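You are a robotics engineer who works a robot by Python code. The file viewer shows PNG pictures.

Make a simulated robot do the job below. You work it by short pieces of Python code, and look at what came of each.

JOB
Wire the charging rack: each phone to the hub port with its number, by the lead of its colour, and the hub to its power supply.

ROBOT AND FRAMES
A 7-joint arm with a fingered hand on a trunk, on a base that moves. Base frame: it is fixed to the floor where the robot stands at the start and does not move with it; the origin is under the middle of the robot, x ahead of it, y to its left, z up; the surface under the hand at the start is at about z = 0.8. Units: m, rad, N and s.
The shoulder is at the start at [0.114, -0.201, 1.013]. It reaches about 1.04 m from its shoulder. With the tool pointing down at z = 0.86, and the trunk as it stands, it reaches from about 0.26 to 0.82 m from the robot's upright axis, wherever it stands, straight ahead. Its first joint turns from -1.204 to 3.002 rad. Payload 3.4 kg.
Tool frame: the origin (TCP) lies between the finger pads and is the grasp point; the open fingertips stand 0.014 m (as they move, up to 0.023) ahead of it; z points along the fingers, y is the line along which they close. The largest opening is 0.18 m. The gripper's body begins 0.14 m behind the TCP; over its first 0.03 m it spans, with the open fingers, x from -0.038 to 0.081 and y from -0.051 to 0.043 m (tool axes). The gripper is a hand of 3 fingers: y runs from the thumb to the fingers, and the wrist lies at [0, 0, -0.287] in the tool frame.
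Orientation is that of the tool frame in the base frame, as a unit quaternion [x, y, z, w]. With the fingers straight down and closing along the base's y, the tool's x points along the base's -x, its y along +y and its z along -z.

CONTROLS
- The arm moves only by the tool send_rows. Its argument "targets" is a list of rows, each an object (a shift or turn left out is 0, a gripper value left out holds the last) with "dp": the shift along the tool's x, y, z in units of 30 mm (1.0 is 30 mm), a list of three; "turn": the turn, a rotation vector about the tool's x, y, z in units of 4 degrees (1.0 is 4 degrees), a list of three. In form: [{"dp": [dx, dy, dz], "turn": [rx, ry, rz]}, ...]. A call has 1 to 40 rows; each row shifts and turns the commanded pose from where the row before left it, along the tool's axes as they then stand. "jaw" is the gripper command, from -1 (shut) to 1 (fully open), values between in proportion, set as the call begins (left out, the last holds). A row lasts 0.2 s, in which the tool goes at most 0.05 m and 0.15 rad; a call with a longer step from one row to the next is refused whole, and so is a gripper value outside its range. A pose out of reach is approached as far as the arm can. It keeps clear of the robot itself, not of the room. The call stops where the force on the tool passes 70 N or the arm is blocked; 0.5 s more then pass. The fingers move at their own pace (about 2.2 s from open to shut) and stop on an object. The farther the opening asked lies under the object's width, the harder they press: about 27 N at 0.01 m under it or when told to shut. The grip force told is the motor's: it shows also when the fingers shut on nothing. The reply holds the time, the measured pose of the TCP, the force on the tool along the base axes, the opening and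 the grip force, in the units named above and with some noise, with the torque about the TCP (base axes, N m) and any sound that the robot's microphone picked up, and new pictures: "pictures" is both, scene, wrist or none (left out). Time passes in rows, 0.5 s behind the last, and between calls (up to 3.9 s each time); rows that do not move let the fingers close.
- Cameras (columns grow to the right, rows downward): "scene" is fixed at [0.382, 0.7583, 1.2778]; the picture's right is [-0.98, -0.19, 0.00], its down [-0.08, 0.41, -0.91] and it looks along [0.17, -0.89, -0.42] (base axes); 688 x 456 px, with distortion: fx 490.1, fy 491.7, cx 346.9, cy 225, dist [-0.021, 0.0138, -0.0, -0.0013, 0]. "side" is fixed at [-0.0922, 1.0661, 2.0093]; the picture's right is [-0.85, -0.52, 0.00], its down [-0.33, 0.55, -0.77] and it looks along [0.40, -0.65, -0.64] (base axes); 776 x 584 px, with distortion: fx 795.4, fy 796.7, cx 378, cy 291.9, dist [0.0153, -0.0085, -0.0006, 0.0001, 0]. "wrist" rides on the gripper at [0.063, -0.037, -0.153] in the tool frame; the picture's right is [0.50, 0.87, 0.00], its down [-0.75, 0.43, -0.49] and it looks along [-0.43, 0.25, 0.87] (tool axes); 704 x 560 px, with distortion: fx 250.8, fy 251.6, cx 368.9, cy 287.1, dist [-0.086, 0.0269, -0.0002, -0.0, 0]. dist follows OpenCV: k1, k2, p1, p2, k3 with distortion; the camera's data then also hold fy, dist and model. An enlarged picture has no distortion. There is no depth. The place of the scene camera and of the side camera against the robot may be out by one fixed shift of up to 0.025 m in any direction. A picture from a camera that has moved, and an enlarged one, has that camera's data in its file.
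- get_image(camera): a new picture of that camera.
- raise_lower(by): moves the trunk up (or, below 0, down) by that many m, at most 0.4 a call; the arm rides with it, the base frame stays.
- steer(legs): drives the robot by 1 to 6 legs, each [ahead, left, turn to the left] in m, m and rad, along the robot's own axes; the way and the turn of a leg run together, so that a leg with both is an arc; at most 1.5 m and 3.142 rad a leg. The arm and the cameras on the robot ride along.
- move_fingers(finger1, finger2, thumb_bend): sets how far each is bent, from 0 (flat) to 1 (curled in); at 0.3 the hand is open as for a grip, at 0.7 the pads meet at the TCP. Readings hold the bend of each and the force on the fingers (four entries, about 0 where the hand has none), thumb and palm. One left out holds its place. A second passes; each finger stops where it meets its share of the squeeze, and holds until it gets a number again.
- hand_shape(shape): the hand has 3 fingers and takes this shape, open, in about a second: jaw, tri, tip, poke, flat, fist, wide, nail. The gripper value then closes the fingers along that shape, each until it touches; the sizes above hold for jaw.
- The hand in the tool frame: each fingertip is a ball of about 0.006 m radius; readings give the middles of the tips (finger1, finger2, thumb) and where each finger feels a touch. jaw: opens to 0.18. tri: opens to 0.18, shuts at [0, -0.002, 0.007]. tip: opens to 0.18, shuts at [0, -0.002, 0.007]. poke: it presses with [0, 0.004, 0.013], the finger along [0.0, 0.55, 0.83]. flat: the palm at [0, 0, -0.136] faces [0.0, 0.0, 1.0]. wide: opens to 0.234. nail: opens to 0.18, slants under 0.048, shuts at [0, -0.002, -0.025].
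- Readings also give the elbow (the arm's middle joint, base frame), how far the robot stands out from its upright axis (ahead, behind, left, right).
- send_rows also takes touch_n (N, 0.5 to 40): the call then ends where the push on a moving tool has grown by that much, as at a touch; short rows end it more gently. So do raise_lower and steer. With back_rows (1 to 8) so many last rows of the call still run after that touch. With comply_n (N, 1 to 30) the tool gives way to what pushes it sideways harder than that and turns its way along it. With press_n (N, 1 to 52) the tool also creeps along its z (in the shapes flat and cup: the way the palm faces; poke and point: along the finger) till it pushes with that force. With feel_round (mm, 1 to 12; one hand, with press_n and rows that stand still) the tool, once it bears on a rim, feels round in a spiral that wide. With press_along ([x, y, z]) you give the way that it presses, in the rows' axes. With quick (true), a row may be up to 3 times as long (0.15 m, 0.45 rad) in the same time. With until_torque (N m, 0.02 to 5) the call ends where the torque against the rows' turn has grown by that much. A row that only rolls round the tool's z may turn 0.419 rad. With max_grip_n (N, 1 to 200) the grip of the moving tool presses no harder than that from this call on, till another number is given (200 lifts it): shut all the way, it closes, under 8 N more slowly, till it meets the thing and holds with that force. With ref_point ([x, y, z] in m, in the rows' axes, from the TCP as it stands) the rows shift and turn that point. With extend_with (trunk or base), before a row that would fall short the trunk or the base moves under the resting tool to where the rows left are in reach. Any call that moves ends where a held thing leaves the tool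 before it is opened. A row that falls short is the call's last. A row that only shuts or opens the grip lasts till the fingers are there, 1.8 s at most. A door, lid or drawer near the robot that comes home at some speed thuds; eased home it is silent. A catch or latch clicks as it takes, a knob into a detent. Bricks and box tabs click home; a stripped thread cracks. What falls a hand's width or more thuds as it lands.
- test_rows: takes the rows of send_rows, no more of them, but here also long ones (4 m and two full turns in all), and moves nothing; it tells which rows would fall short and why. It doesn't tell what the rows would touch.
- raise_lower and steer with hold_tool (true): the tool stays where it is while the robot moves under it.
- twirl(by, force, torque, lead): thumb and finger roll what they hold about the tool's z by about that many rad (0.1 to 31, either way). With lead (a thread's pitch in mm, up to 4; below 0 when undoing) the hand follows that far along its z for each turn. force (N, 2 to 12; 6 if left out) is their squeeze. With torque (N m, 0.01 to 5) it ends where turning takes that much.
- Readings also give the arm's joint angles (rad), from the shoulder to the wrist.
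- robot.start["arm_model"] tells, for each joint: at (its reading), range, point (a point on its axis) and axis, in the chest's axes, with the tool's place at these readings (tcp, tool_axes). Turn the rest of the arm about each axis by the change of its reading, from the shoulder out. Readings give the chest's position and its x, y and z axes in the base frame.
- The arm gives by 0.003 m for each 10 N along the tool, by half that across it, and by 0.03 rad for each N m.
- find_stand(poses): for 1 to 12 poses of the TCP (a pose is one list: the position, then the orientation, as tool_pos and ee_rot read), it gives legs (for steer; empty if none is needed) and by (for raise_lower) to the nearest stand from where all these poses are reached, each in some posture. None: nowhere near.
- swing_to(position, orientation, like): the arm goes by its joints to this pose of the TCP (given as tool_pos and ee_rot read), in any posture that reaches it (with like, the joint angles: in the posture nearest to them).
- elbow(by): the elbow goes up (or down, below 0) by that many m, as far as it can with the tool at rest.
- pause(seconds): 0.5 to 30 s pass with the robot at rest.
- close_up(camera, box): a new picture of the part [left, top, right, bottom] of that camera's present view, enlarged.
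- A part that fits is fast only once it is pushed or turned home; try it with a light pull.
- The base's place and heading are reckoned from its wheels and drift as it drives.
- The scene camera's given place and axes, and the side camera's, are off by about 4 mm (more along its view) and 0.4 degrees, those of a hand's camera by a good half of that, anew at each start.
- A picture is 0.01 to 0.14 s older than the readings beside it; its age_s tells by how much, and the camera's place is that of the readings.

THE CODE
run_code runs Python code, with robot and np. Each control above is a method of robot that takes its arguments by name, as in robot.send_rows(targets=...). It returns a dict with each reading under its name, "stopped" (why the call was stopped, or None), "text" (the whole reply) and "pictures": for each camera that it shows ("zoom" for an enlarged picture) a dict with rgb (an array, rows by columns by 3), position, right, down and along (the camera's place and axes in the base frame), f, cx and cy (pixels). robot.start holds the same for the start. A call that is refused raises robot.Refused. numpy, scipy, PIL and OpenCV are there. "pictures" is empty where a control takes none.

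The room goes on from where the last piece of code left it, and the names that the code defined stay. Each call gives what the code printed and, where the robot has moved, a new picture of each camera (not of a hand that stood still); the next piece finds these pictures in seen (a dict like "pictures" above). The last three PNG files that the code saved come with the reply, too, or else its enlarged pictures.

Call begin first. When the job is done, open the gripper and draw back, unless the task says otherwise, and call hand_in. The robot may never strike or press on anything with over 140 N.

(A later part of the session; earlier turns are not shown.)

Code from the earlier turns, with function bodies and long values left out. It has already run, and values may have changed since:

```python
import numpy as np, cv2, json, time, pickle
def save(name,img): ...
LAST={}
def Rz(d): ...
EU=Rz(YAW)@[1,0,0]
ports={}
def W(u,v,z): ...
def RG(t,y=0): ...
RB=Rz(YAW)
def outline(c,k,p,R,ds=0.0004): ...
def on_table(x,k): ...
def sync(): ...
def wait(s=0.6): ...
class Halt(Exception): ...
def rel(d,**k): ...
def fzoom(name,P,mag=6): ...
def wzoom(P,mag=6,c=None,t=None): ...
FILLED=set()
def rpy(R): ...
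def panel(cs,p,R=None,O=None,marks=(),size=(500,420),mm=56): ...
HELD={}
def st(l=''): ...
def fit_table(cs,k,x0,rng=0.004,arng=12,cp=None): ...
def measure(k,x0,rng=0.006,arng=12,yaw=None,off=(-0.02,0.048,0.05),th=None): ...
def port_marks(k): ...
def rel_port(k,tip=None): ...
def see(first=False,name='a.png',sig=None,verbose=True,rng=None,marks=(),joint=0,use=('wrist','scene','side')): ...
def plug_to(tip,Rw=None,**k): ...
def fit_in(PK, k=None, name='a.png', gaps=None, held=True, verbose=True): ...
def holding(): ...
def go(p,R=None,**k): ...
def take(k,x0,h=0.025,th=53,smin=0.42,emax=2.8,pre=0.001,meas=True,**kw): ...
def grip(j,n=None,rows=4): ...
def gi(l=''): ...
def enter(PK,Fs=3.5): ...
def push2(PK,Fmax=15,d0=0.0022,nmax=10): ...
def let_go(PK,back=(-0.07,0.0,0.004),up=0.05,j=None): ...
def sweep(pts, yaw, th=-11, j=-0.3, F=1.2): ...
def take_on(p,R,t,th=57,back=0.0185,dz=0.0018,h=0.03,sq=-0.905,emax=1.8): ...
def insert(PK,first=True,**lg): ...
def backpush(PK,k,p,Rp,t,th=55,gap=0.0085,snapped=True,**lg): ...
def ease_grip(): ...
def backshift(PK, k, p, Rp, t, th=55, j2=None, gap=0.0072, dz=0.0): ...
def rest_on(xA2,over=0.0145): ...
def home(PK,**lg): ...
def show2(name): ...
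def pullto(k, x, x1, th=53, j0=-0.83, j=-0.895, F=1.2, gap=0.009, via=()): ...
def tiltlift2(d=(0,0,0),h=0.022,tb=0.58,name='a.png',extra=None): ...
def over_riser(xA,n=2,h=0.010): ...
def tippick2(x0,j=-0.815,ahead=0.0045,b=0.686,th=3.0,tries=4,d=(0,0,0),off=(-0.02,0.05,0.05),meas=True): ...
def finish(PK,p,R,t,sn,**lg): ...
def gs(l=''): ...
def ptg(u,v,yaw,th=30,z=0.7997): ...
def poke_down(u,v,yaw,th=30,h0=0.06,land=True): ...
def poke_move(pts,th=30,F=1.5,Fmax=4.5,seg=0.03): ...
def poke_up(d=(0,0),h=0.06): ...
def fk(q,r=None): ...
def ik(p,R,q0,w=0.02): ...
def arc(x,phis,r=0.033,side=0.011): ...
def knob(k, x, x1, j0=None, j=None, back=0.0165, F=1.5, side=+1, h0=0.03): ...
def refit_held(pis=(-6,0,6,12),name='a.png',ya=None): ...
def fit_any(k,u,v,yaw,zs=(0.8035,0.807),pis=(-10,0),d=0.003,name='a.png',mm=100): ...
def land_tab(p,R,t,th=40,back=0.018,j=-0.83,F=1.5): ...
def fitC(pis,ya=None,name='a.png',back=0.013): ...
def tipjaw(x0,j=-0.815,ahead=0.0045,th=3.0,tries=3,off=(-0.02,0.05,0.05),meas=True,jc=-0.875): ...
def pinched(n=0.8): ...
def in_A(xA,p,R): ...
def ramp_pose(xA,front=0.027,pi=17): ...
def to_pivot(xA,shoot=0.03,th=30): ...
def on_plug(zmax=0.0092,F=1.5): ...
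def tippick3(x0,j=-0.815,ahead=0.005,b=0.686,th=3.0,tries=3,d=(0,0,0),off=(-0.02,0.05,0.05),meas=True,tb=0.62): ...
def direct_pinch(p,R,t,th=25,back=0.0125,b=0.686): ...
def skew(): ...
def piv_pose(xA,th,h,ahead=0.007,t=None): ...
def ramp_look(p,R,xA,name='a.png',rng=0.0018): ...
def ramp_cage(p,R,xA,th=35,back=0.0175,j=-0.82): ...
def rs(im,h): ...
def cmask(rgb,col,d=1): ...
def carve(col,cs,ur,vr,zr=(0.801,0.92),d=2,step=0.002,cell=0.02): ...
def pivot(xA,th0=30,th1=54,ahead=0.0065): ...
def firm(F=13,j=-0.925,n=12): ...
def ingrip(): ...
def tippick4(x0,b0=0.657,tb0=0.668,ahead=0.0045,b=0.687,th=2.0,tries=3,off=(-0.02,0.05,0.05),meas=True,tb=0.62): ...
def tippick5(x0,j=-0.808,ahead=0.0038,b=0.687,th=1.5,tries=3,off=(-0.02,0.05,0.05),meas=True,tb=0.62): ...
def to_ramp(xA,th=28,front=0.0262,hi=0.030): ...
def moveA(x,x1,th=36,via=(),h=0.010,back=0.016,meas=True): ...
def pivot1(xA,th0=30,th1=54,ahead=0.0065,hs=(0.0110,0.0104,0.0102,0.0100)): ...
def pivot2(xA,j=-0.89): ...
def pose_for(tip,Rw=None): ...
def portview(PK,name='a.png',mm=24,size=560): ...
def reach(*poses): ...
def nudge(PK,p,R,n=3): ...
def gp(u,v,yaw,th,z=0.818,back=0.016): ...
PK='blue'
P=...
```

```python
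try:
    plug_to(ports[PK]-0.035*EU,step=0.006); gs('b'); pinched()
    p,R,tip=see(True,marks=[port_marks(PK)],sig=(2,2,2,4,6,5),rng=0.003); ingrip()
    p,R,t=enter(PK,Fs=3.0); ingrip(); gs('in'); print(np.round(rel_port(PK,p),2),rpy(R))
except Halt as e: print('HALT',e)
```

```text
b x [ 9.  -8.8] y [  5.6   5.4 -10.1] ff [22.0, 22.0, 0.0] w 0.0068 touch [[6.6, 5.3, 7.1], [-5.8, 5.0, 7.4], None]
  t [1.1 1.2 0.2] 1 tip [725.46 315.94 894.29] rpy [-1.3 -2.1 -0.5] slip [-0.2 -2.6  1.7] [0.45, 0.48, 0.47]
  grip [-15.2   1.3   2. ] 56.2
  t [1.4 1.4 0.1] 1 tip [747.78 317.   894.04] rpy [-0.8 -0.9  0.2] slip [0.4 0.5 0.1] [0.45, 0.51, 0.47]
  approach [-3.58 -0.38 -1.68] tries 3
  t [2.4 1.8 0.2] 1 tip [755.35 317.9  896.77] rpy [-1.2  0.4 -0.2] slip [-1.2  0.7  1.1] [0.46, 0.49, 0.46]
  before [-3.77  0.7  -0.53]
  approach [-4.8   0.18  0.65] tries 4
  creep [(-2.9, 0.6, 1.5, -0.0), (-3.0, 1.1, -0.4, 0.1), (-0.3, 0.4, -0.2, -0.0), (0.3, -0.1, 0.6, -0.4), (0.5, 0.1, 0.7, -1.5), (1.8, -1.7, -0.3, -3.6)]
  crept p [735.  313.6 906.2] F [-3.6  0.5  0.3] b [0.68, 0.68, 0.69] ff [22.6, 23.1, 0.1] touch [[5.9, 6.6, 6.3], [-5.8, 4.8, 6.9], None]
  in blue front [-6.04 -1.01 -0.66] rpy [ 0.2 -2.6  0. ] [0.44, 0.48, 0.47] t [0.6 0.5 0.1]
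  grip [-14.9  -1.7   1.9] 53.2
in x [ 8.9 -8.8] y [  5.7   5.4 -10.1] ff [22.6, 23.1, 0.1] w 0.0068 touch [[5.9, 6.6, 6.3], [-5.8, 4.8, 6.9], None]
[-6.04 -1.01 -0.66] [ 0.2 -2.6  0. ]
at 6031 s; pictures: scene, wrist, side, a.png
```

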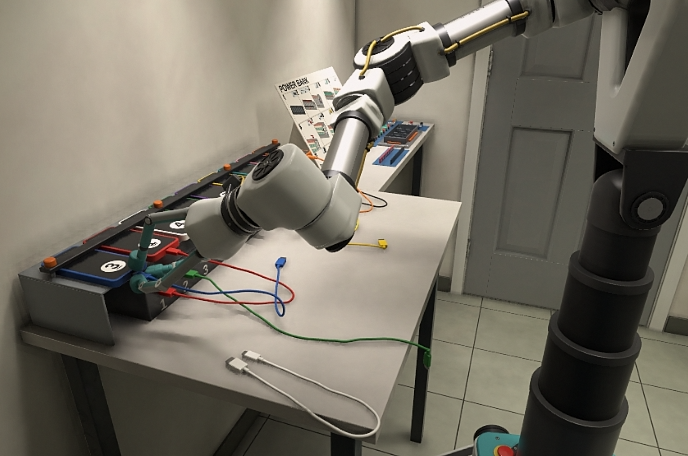

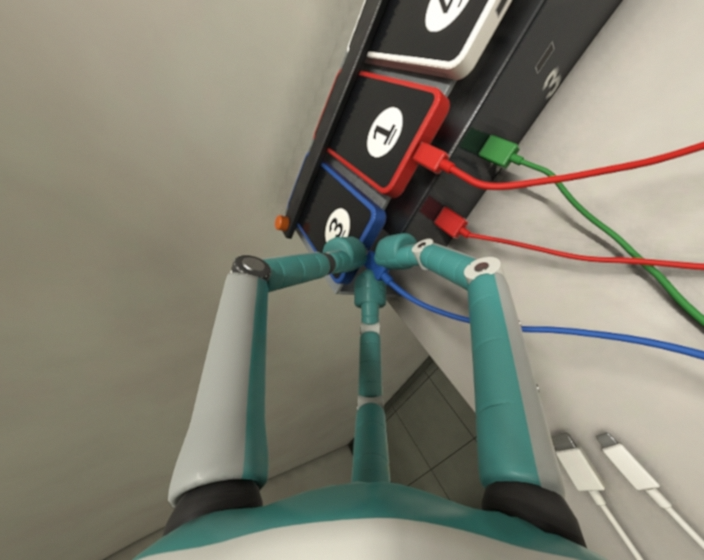

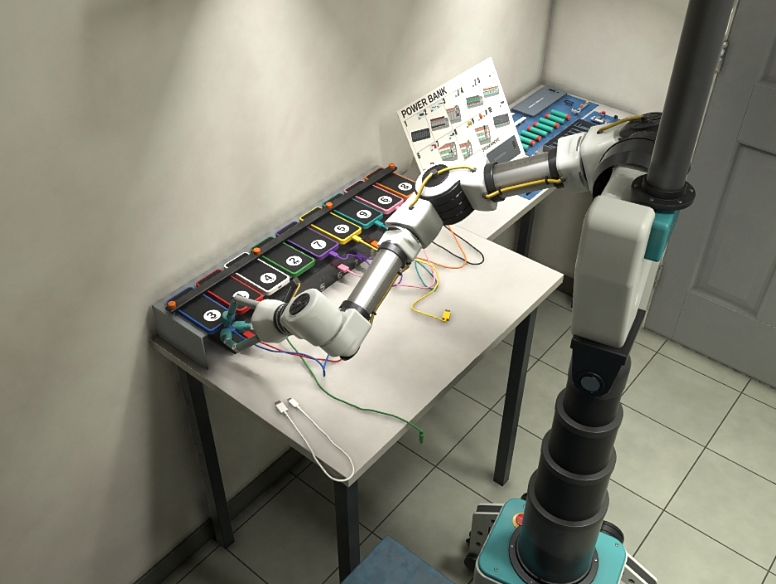

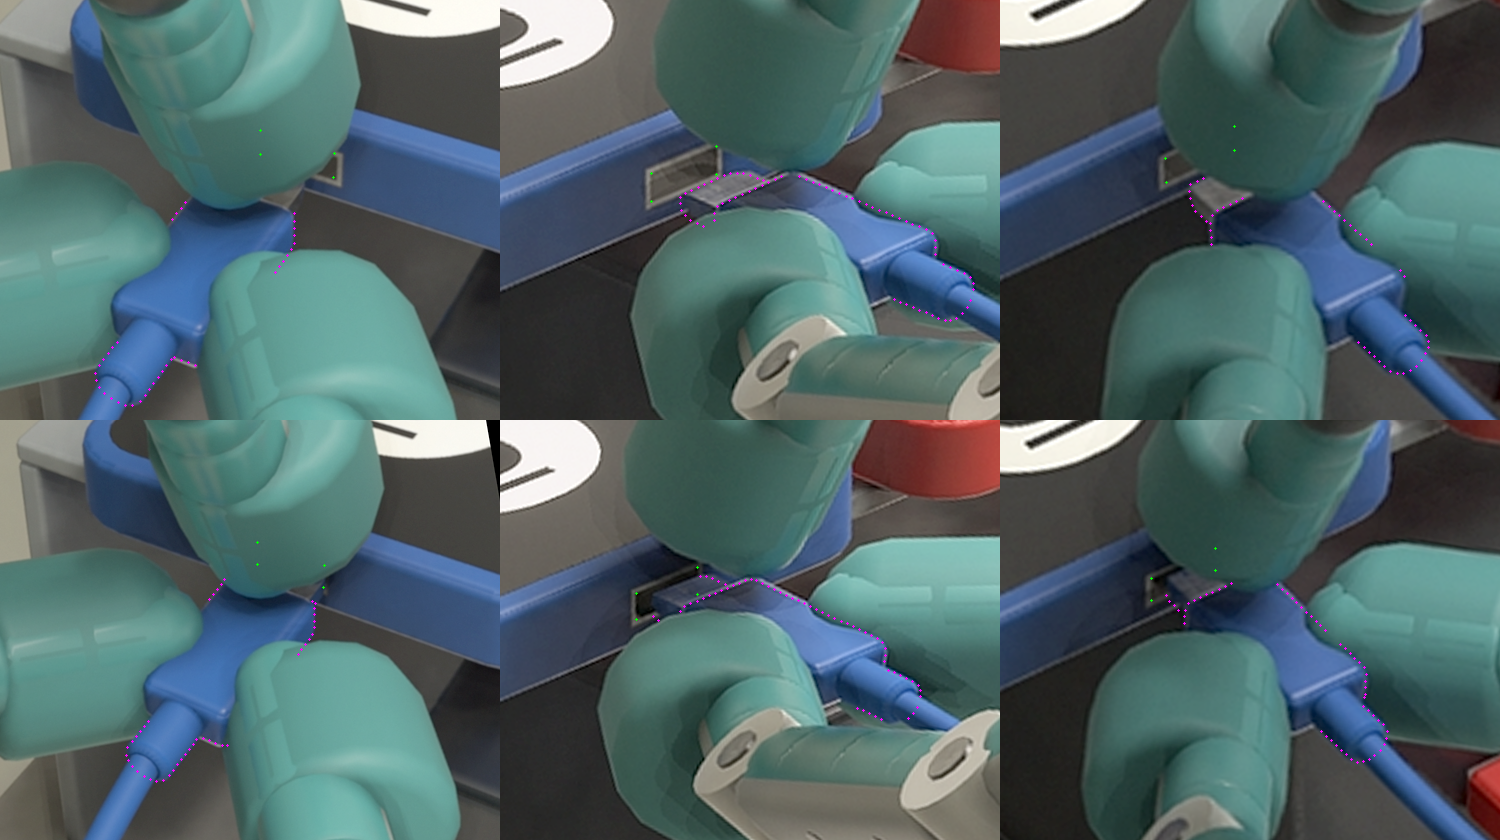

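```python
try:
    p,R,ok=nudge(PK,p,R,4); print(ok)
    if ok:
        sn=push2(PK,Fmax=14); p,R,t,img=fit_in(PK); ingrip(); gs('in')
except Halt as e: print('HALT',e)
```

```text
nudged p [735.7 314.2 908.2] F [-4.  -0.1  0. ] b [0.68, 0.68, 0.69] ff [22.8, 22.6, 0.1] touch [[5.3, 6.2, 6.6], [-6.5, 4.5, 6.9], None]
  in blue front [-6.05 -0.53 -0.15] rpy [ 0.1 -0.1 -1. ] [0.42, 0.49, 0.43] t [0.4 0.4 0.1]
  nudged p [735.8 314.5 908.2] F [-4.4 -0.2 -0.1] b [0.68, 0.68, 0.69] ff [22.9, 22.5, 0.1] touch [[6.4, 5.9, 7.5], [-6.5, 5.2, 7.2], None]
  in blue front [-5.78 -0.31 -0.17] rpy [-0.   0.2 -1. ] [0.45, 0.5, 0.43] t [0.4 0.4 0.1]
  nudged p [735.8 314.5 908.1] F [-3.4 -0.2  0. ] b [0.68, 0.68, 0.69] ff [22.9, 22.3, 0.0] touch [[6.0, 4.7, 6.4], [-5.9, 5.6, 7.7], None]
  in blue front [-5.82 -0.3  -0.21] rpy [ 0.8  0.2 -0.9] [0.44, 0.5, 0.43] t [0.4 0.4 0.1]
  nudged p [735.8 314.4 908.1] F [-3.3 -0.5  0. ] b [0.68, 0.68, 0.69] ff [22.5, 22.1, 0.0] touch [[6.1, 6.0, 6.5], [-6.9, 5.2, 7.2], None]
  in blue front [-5.81 -0.3  -0.21] rpy [ 0.8  0.2 -0.8] [0.43, 0.5, 0.43] t [0.4 0.4 0. ]
False
at 6034 s; pictures: scene, wrist, side, a.png
```

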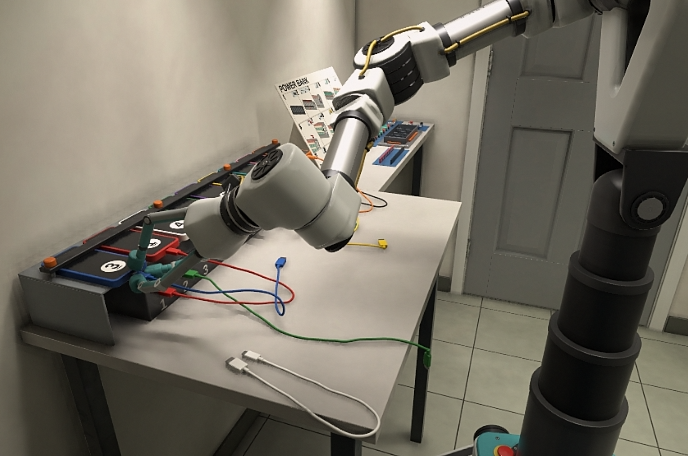

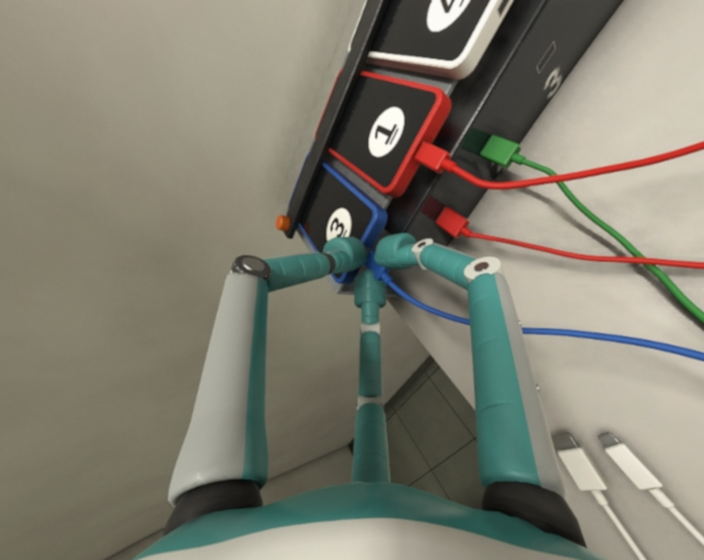

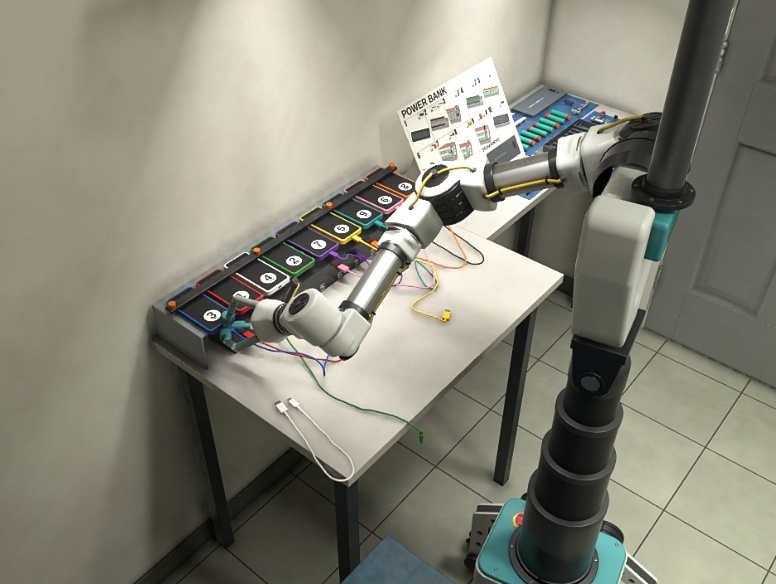

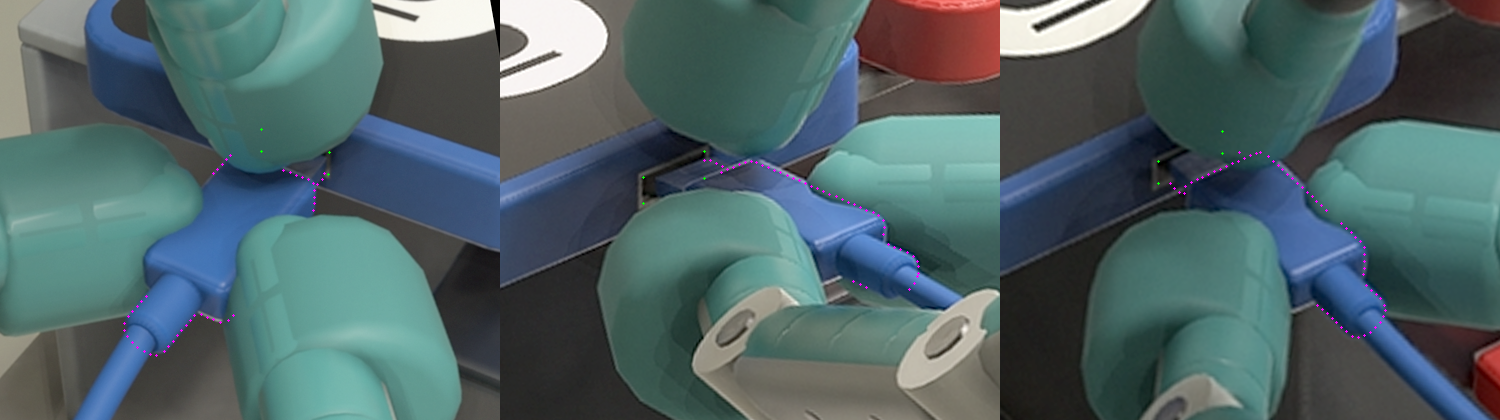

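```python
try:
    sn=push2(PK,Fmax=14); p,R,t,img=fit_in(PK); ingrip(); gs('in')
except Halt as e: print('HALT',e)
```

```text
!! heard: snap
  push [(-5.8, -5.7, 0.0), (-4.3, -7.3, 0.0), (-2.8, -9.3, 0.0), (-1.5, -11.4, 0.1), (0.7, -11.8, 0.0), (0.7, -10.7, 0.0)] SNAP
  end p [742.6 316.8 908. ] F [-11.8  -1.1   0.4] b [0.68, 0.68, 0.69] ff [23.2, 21.9, 0.1] touch [[6.0, 5.9, 7.4], [-5.5, 5.8, 6.9], None]
no sockets seen
  in blue front [ 0.88  0.04 -0.05] rpy [ 0.3  0.3 -0.5] [0.49, 0.54, 0.5] t [0.4 0.4 0. ]
  grip [-14.5   0.3   2.2] 55.8
in x [ 8.7 -8.8] y [  6.4   6.2 -10.1] ff [23.2, 21.9, 0.1] w 0.0069 touch [[6.0, 5.9, 7.4], [-5.5, 5.8, 6.9], None]
at 6039 s; pictures: scene, wrist, side, a.png
```

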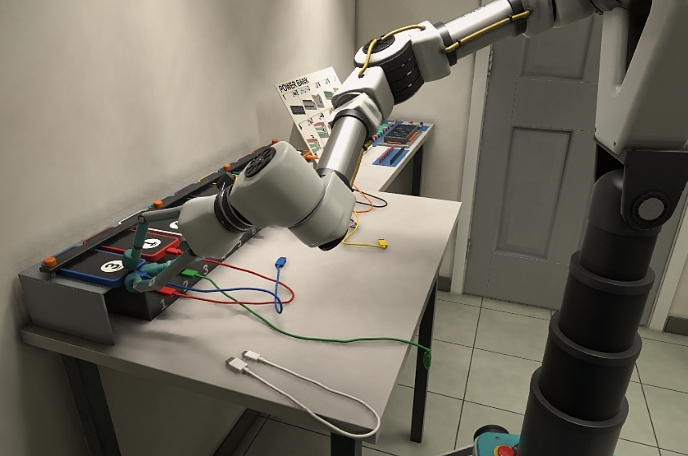

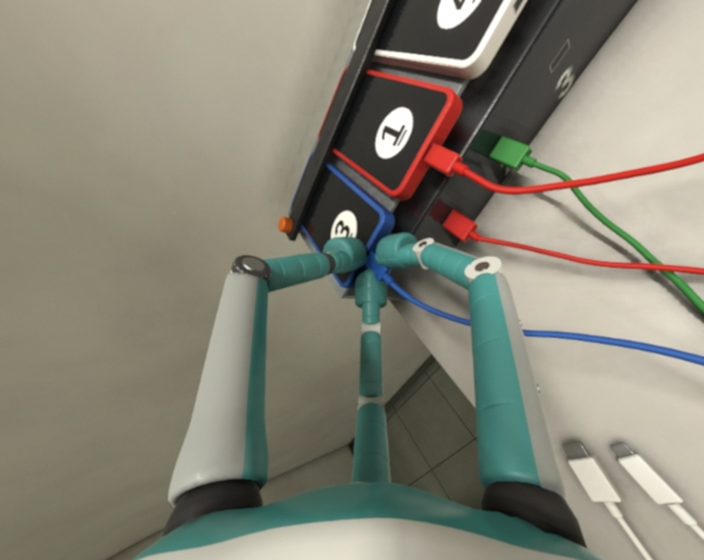

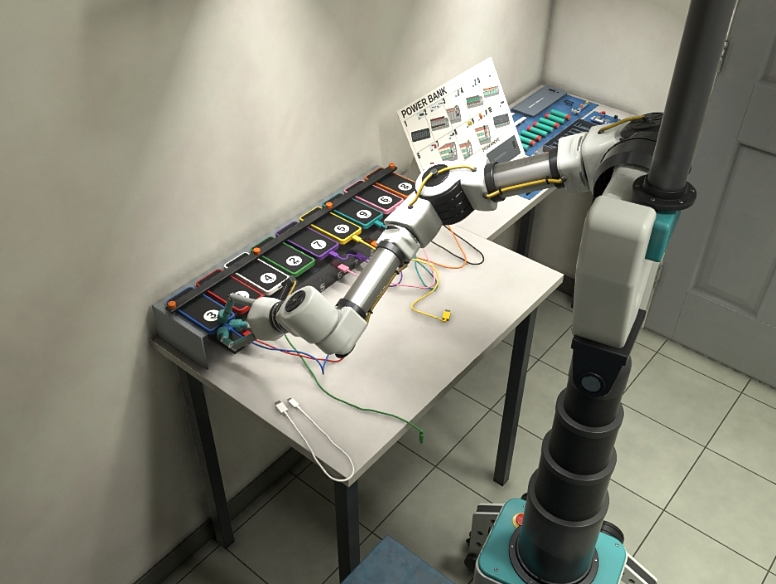

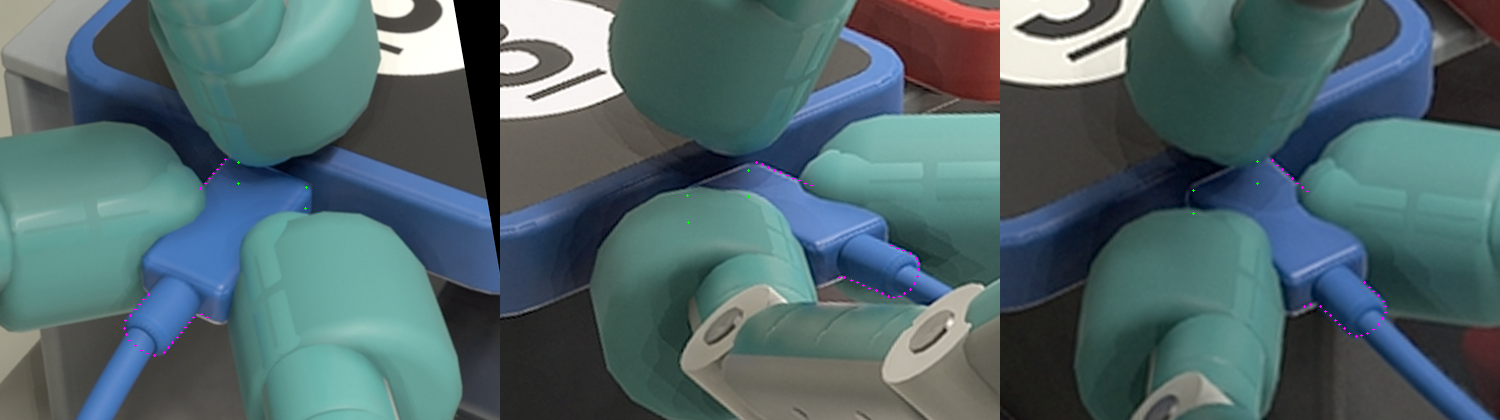

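```python
try:
    p,R,t=let_go(PK,back=(-0.05,0.01,0.02),up=0.03,j=-0.78); print(FILLED)
    im=HELD.get('img'); 
    go(W(0.66,0.22,1.0),RG(40,-25),step=0.015,w=0); go(W(0.66,0.13,0.94),RG(35,-60),step=0.015)
    g=W(0.635,0.08,0.803); cs=[wzoom(g,4),fzoom('scene',g),fzoom('side',g)]
    xA,s=fit_table(cs[:2],'A',[0.64,0.065,-70],0.02,35); print(xA,s)
    pa,Ra=on_table(xA,'A')
    save('b.png',panel(cs,pa-0.01*Ra[:,0],Ra,[(outline(c,'A',pa,Ra)[0]+[0.01,0,0],) for c in cs],mm=110))
except Halt as e: print('HALT',e)
```

```text
open p [742.2 315.2 906.5] F [0.4 0.6 0.3] b [0.66, 0.66, 0.66] ff [0.0, 0.3, 0.0] touch [None, [-6.8, 7.8, 7.7], None]
  in blue front [ 0.39 -0.32 -0.28] rpy [ 0.1 -1.5  0.5] [0.52, 0.56, 0.43] t [-0.1  0.3  0.8]
  SEATED blue
{'H1', 'H8', 'H6', 'H2', 'teal', 'blue', 'DCOUT', 'orange', 'H9', 'pink', 'H7', 'red', 'purple', 'DCIN', 'yellow'}
[  0.6503   0.0495 -80.2329] 0.5864731468368134
at 6059 s; pictures: scene, wrist, side, a.png, b.png
```

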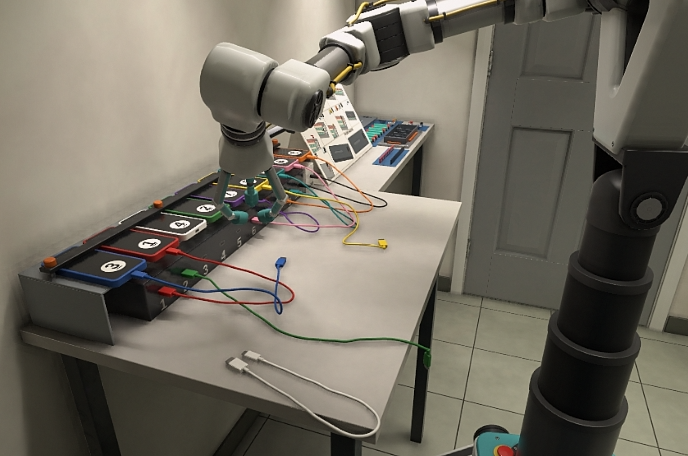

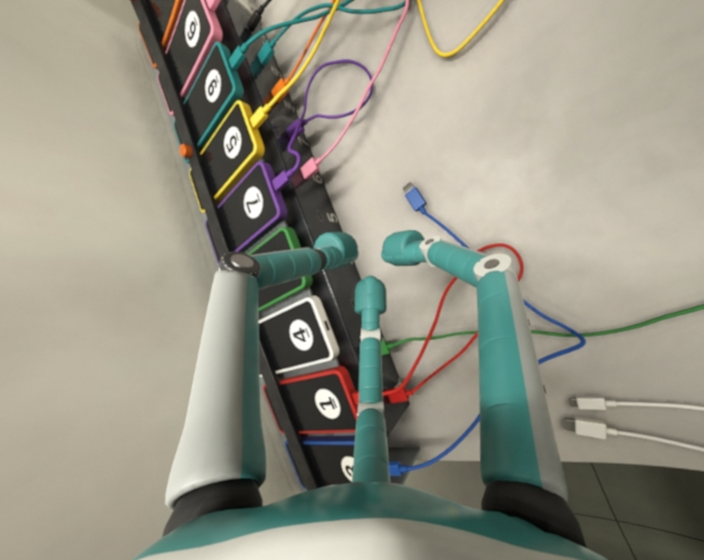

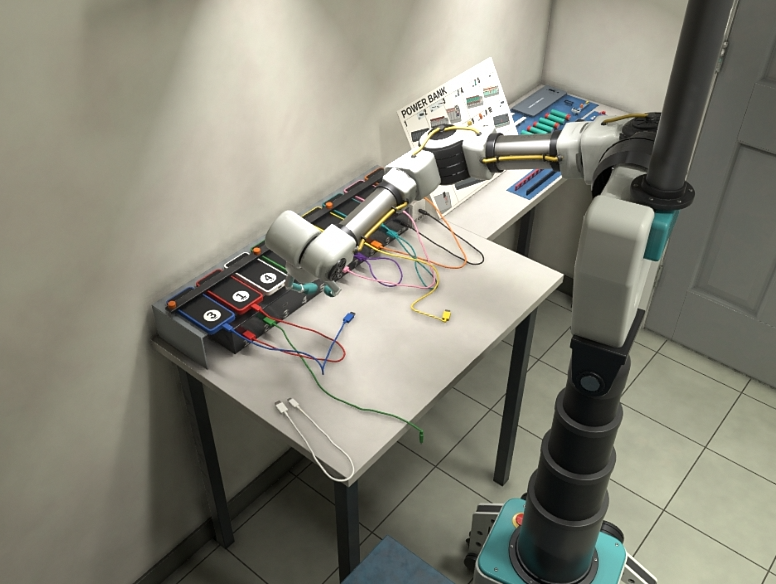

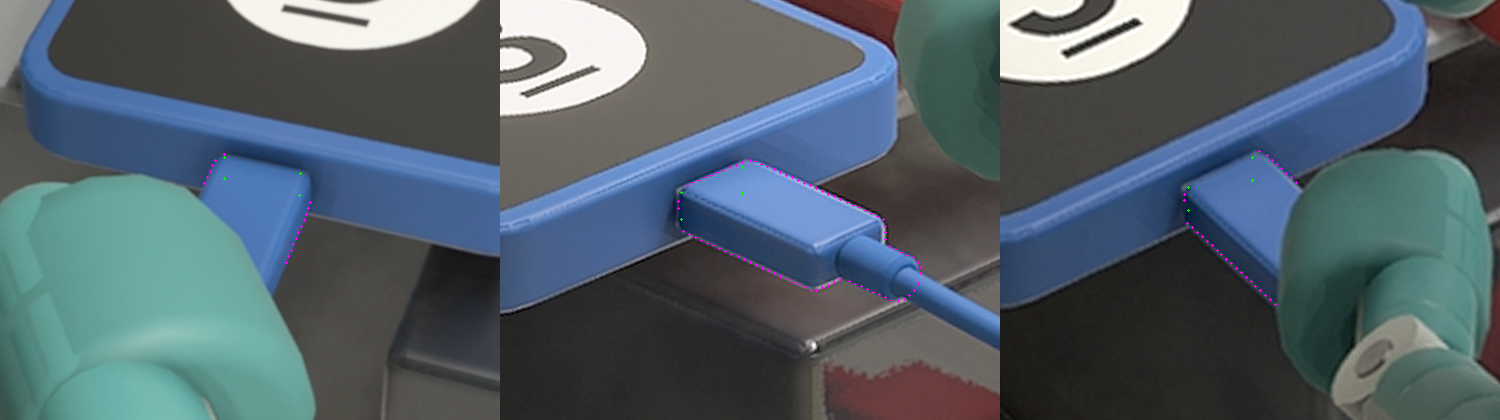

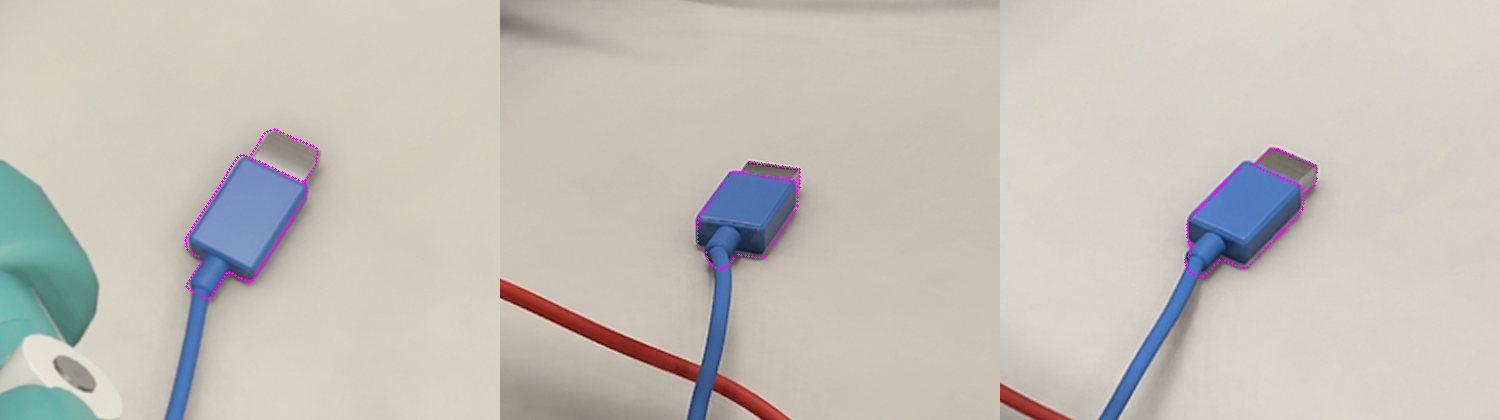

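```python
PK='H3'
r=reach(gp(0.67,0.06,-80,53,0.89),gp(0.65,0.05,-80,53,0.86),gp(0.65,0.05,-80,53),gp(0.65,0.05,-80,53,0.86),gp(0.67,0.10,-30,53,0.87),gp(0.75,0.147,0,53,0.85)); print(r)
try:
    if r.startswith('every'):
        xA,s,im=measure('A',xA,th=53,off=(-0.025,0.028,0.07))
        out=take('A',xA,back=0.017,meas=False); ingrip(); gs('held'); print(LAST['joint angles'])
except Halt as e: print('HALT',e)
```

```text
every row is in reach
fit A [651.8  47.9 -82.3] 0.55
  landed [1.3 0.4 6.7] x [ 13.5 -13.4] h [14.9 13.1]
  touch p [650.   64.7 823.7] F [ 0.1 -0.7  3.4] b [0.67, 0.66, 0.66] ff [4.1, 0.0, 0.0] touch [[11.4, 8.7, 13.9], None, None]
HALT landed high
at 6075 s; pictures: scene, wrist, side, a.png
```

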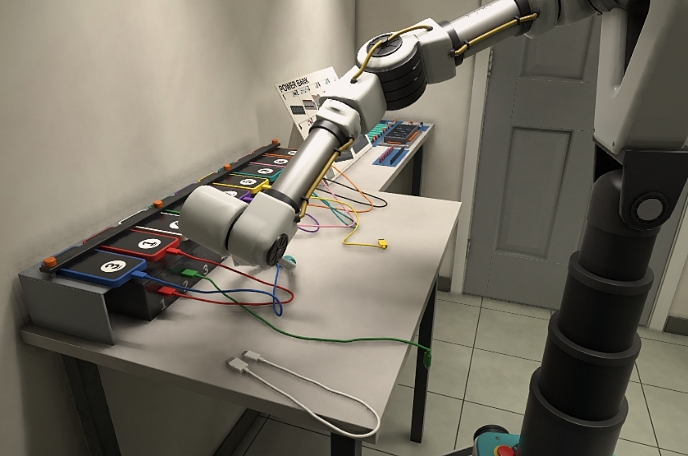

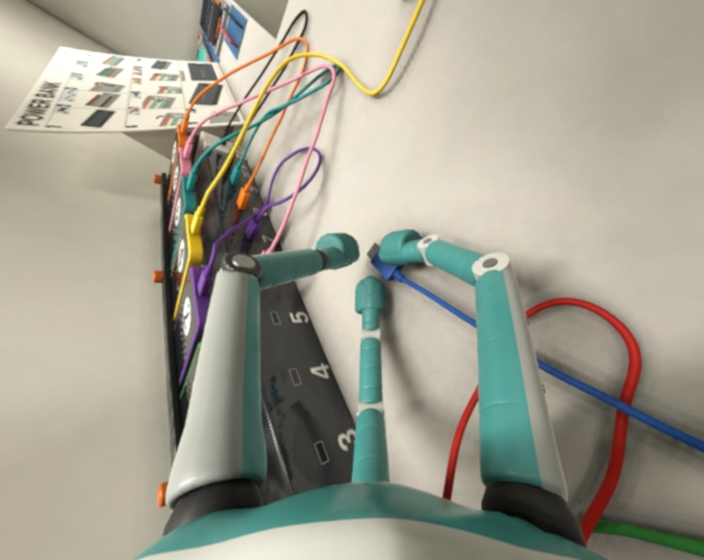

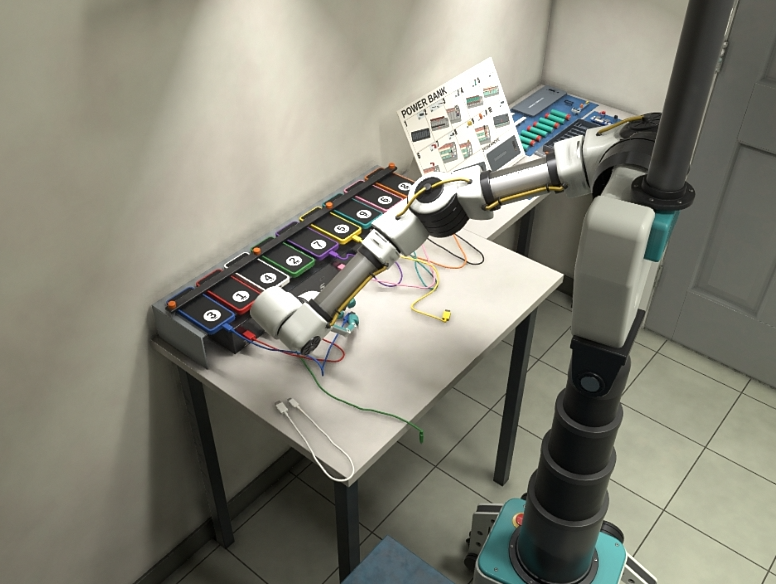

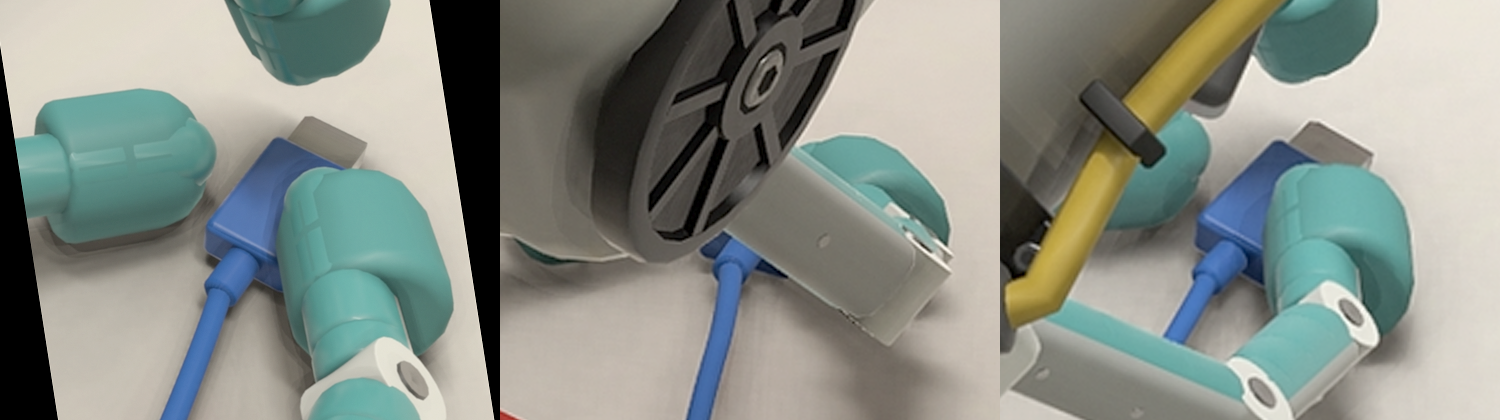

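```python
try:
    sync(); rel([0,0,0.012],step=0.004,lrn=False)
    pa,Ra=on_table(xA,'A'); z=wzoom(pa-0.01*Ra[:,0],6); x2,s=fit_table([z],'A',xA,0.007,10); print(np.round(x2*[1000,1000,1],1),s)
    pa,Ra=on_table(x2,'A'); im=panel([z],pa-0.01*Ra[:,0],Ra,[(outline(z,'A',pa,Ra)[0]+[0.01,0,0],)],size=(500,420),mm=80); save('b.png',im)
    if s>0.42:
        xA=x2; out=take('A',xA,back=0.017,meas=False); ingrip(); gs('held'); print(LAST['joint angles'])
except Halt as e: print('HALT',e)
```

```text
[654.1  51.1 -75.8] 0.49341211021785353
  landed [-1.4 -0.7  0.9] x [ 14.3 -14.5] h [7.5 7.4]
  touch p [648.6  69.9 817.9] F [0.1 0.  2.6] b [0.66, 0.66, 0.66] ff [1.9, 1.7, 0.1] touch [[11.5, 9.8, 11.2], [-11.0, 9.6, 12.0], None]
!! stopped in row 4: the held thing left the tool; the commanded pose is now the measured one
  sq x [ 13.1 -12.2] h [6.8 6.6] p [649.6  69.5 816. ] F [-0.2 -0.   0.9] b [0.66, 0.67, 0.68] ff [3.4, 3.0, 0.0] touch [[10.4, 7.8, 11.0], [-9.3, 7.0, 11.2], None]
  lifted p [648.8  69.7 841.8] F [0.1 0.  0.2] b [0.67, 0.67, 0.68] ff [6.4, 6.4, 0.1] touch [[8.0, 5.5, 8.2], [-8.5, 6.0, 7.7], None]
  t [-0.   1.7  0.9] 3 tip [657.67  42.67 826.45] rpy [ -1.    4.  -75.7] slip [ 1.6  2.  -3. ] [0.46, 0.56, 0.15]
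  grip in plug frame [-19.3  -2.1   5. ]
  grip [-19.3  -2.1   5. ] 57.1
held x [ 11.9 -12.3] y [  5.4   5.7 -12.7] ff [7.9, 8.0, 0.0] w 0.0123 touch [[8.9, 5.8, 6.5], [-7.3, 5.4, 7.5], None]
[1.25, -0.12, -2.026, 1.061, 1.182, -1.944, -0.302]
at 6096 s; pictures: scene, wrist, side, b.png, a.png
```

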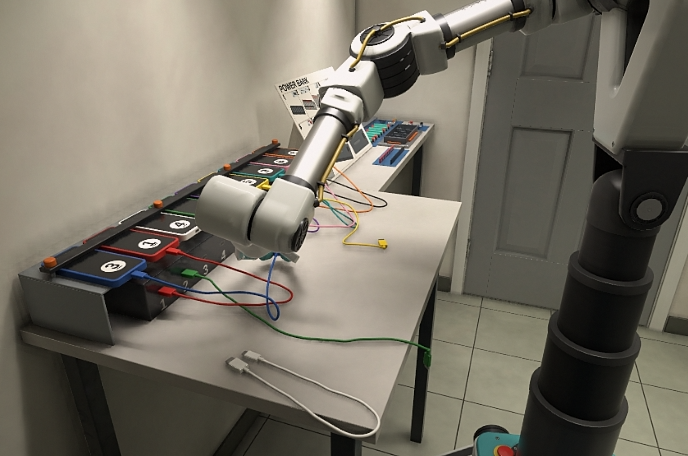

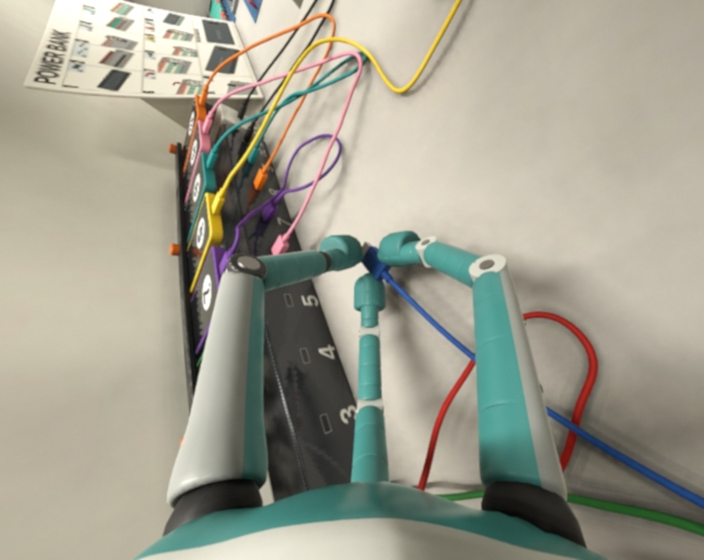

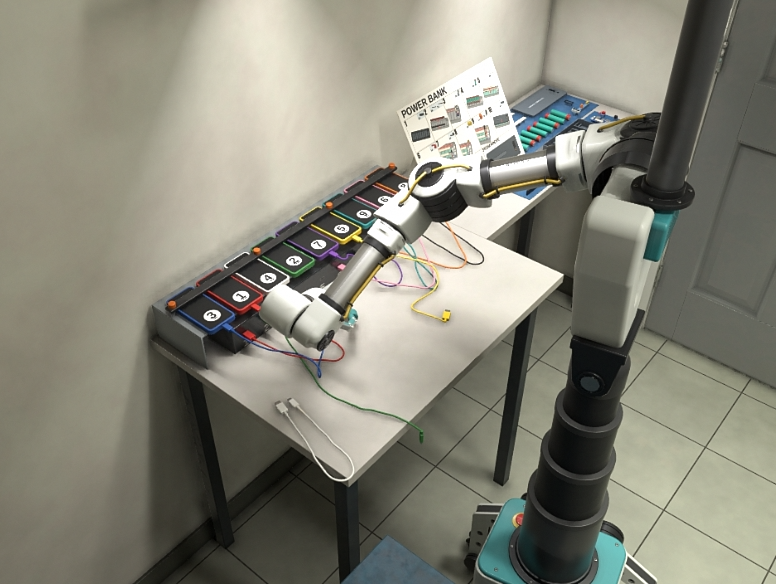

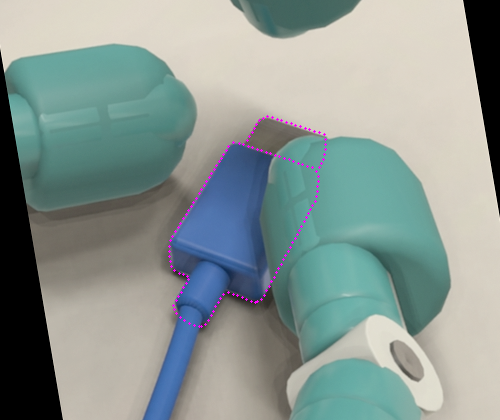

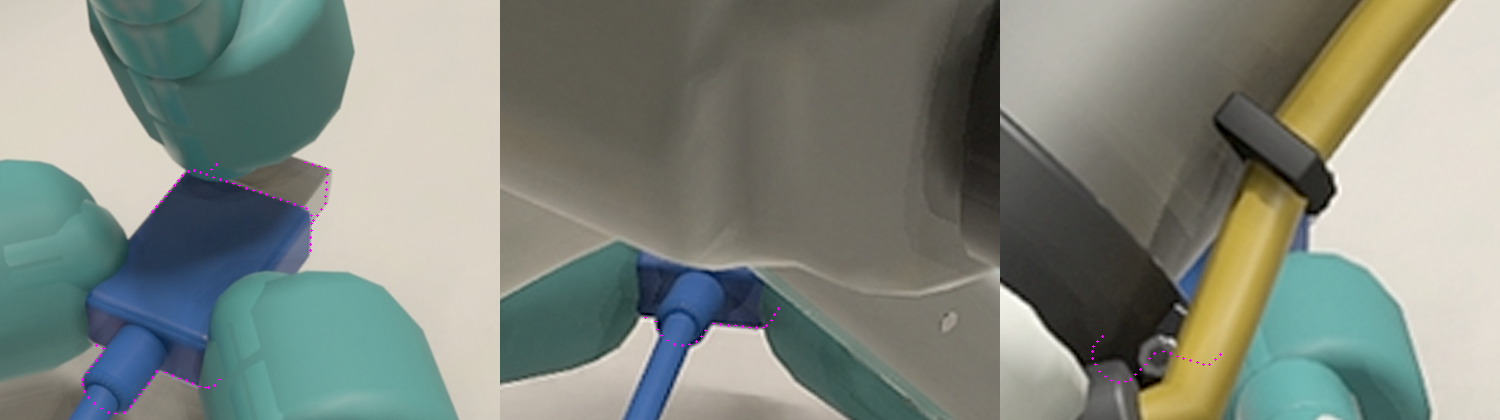

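```python
try:
    plug_to(W(0.67,0.07,0.84),RB@Rz(-40),step=0.006,w=0); pinched()
    plug_to(W(0.69,0.11,0.845),RB@Rz(-5),step=0.006,w=0); pinched()
    plug_to(ports[PK]-0.04*EU,step=0.006); pinched(); gs('near')
    p,R,tip=see(True,marks=[port_marks(PK)],rng=0.003); ingrip()
except Halt as e: print('HALT',e)
```

```text
near x [ 10.6 -12. ] y [  6.3   5.8 -12.7] ff [12.5, 12.5, 0.1] w 0.0117 touch [[7.9, 5.6, 7.1], [-7.9, 5.6, 7.2], None]
  t [2.  0.4 1.3] 4 tip [719.09 144.52 837.77] rpy [ 1.8 -1.6 -0.7] slip [-0.2 -1.5  0.1] [0.46, 0.53, 0.62]
  grip [-18.8  -0.6   5.6] 55.2
at 6104 s; pictures: scene, wrist, side, a.png
```

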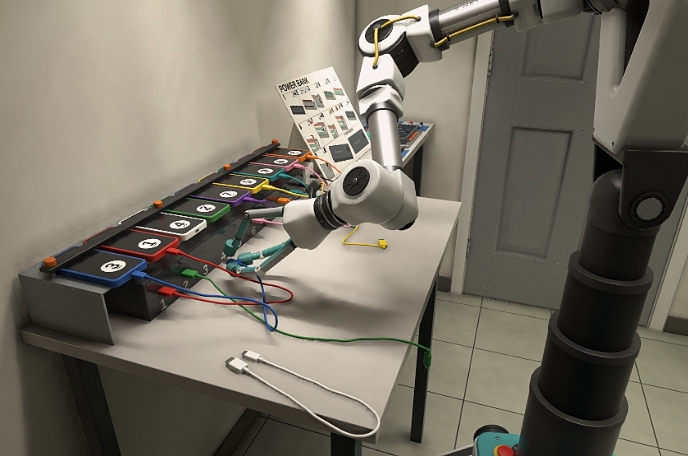

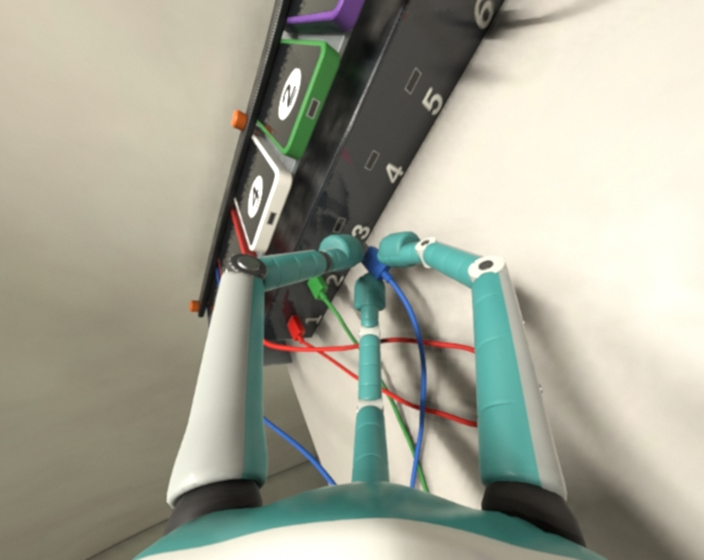

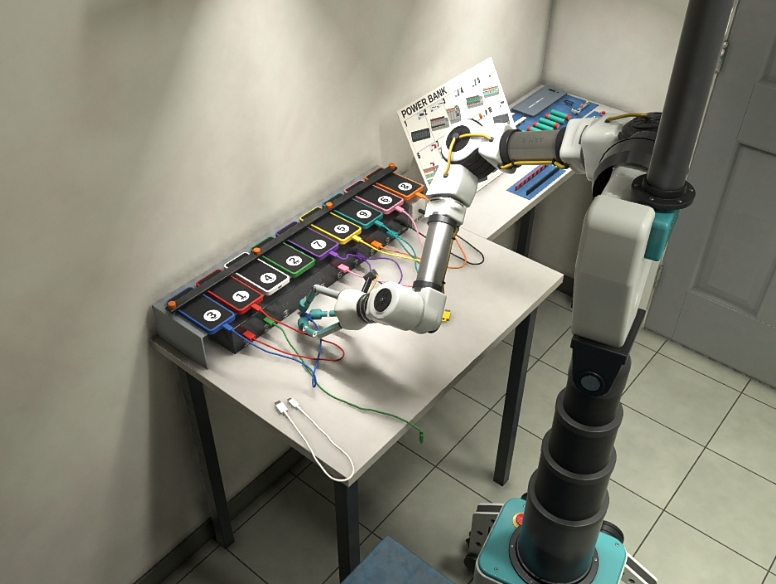

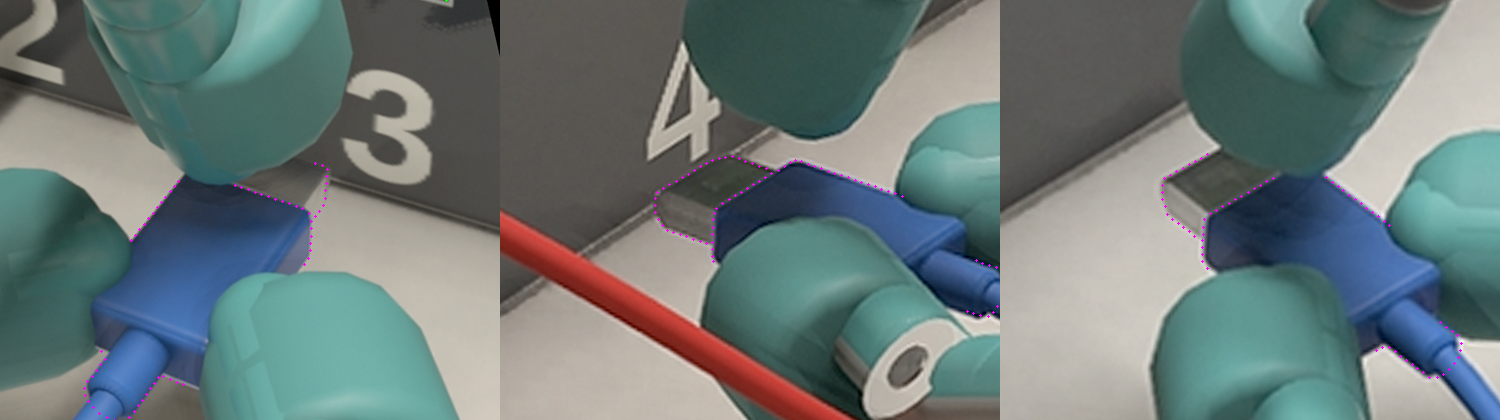

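```python
try:
    out=insert(PK,first=False,back=(-0.05,-0.01,0.02),up=0.05)
except Halt as e: print('HALT',e)
```

```text
t [0.1 0.6 0.6] 3 tip [746.44 147.14 838.65] rpy [-0.3  0.5 -1.5] slip [ 0.6  0.7 -0.3] [0.4, 0.46, 0.46]
  approach [-4.73 -0.21 -0.99] tries 3
  t [ 1.3 -1.   0.2] 3 tip [755.06 147.48 839.63] rpy [-0.8 -0.2  0.6] slip [-0.2  2.   1.7] [0.41, 0.49, 0.44]
  before [-3.75  0.28  0.33]
  creep [(-3.9, 0.6, 0.7, 0.0), (-1.4, 2.2, 1.6, 0.1), (-1.9, 0.7, 0.3, 0.1), (-0.0, -0.4, 0.9, -0.2), (1.2, 0.3, -1.1, -2.0), (3.5, -0.8, 0.4, -2.7), (4.9, 0.7, 0.3, -3.6)]
  crept p [731.6 145.4 852.5] F [-3.6  0.7  0.1] b [0.67, 0.67, 0.68] ff [16.7, 16.7, 0.0] touch [[8.1, 7.4, 7.1], [-8.5, 6.1, 6.9], None]
  in H3 front [-6.38 -0.6  -0.34] rpy [-0.  -0.5  1. ] [0.45, 0.52, 0.48] t [0.3 1.3 1. ]
!! heard: snap
  push [(-5.9, -5.9, 0.0), (-5.0, -6.7, 0.0), (-5.2, -8.0, 0.0), (-4.0, -10.7, 0.0), (-1.6, -7.3, 0.1), (0.6, -9.0, 0.8), (1.0, -12.3, 1.0)] SNAP
  end p [739.  146.  853.4] F [-11.5  -0.    0.6] b [0.67, 0.67, 0.67] ff [17.1, 16.7, 2.2] touch [[8.2, 7.3, 6.4], [-8.1, 6.4, 6.9], [4.0, -13.8, 14.0]]
  in H3 front [ 0.6  -0.22 -0.11] rpy [0.3 1.2 0.1] [0.48, 0.55, 0.56] t [1.4 0.  1.5]
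  opened p [733.9 147.1 851.5] F [-4.8 -0.7 -0.8] b [0.66, 0.66, 0.65] ff [0.8, 0.6, 4.9] touch [[8.2, 8.4, 6.9], [-7.8, 9.6, 7.0], [3.6, -18.7, 16.0]]
  astride [2.  1.  0.9]
  narrowed x [ 10.8 -10.3] h [37.9 38.9] p [725.  146.4 846.3] F [-0.4 -0.4  0.5] b [0.68, 0.68, 0.68] ff [0.4, 0.1, 0.0] touch [[7.4, 2.2, 12.5], None, None]
  push (u,v,z,F,x) [(-28.6, 0.2, -1.4, -2.0, 10.1), (-28.9, -0.9, -1.5, -4.2, 10.1), (-28.7, -0.7, -0.8, -6.0, 9.8), (-28.3, -0.7, -0.6, -9.7, 10.1)] SNAP
  end p [726.8 146.6 845.9] F [-9.7 -1.3 -0.8] b [0.68, 0.68, 0.68] ff [7.5, 2.1, 0.1] touch [[8.8, 3.7, 11.8], [-6.8, 3.6, 10.6], None]
  open p [724.7 146.9 847.1] F [-0.1 -0.2 -0. ] b [0.66, 0.66, 0.66] ff [0.0, 0.1, 0.0] touch []
  in H3 front [ 0.83 -0.23 -0.03] rpy [ 0.2 -0.1 -0.3] [0.61, 0.58, 0.59] t [0.6 0.5 0.1]
  SEATED H3
at 6162 s; pictures: scene, wrist, side, a.png
```

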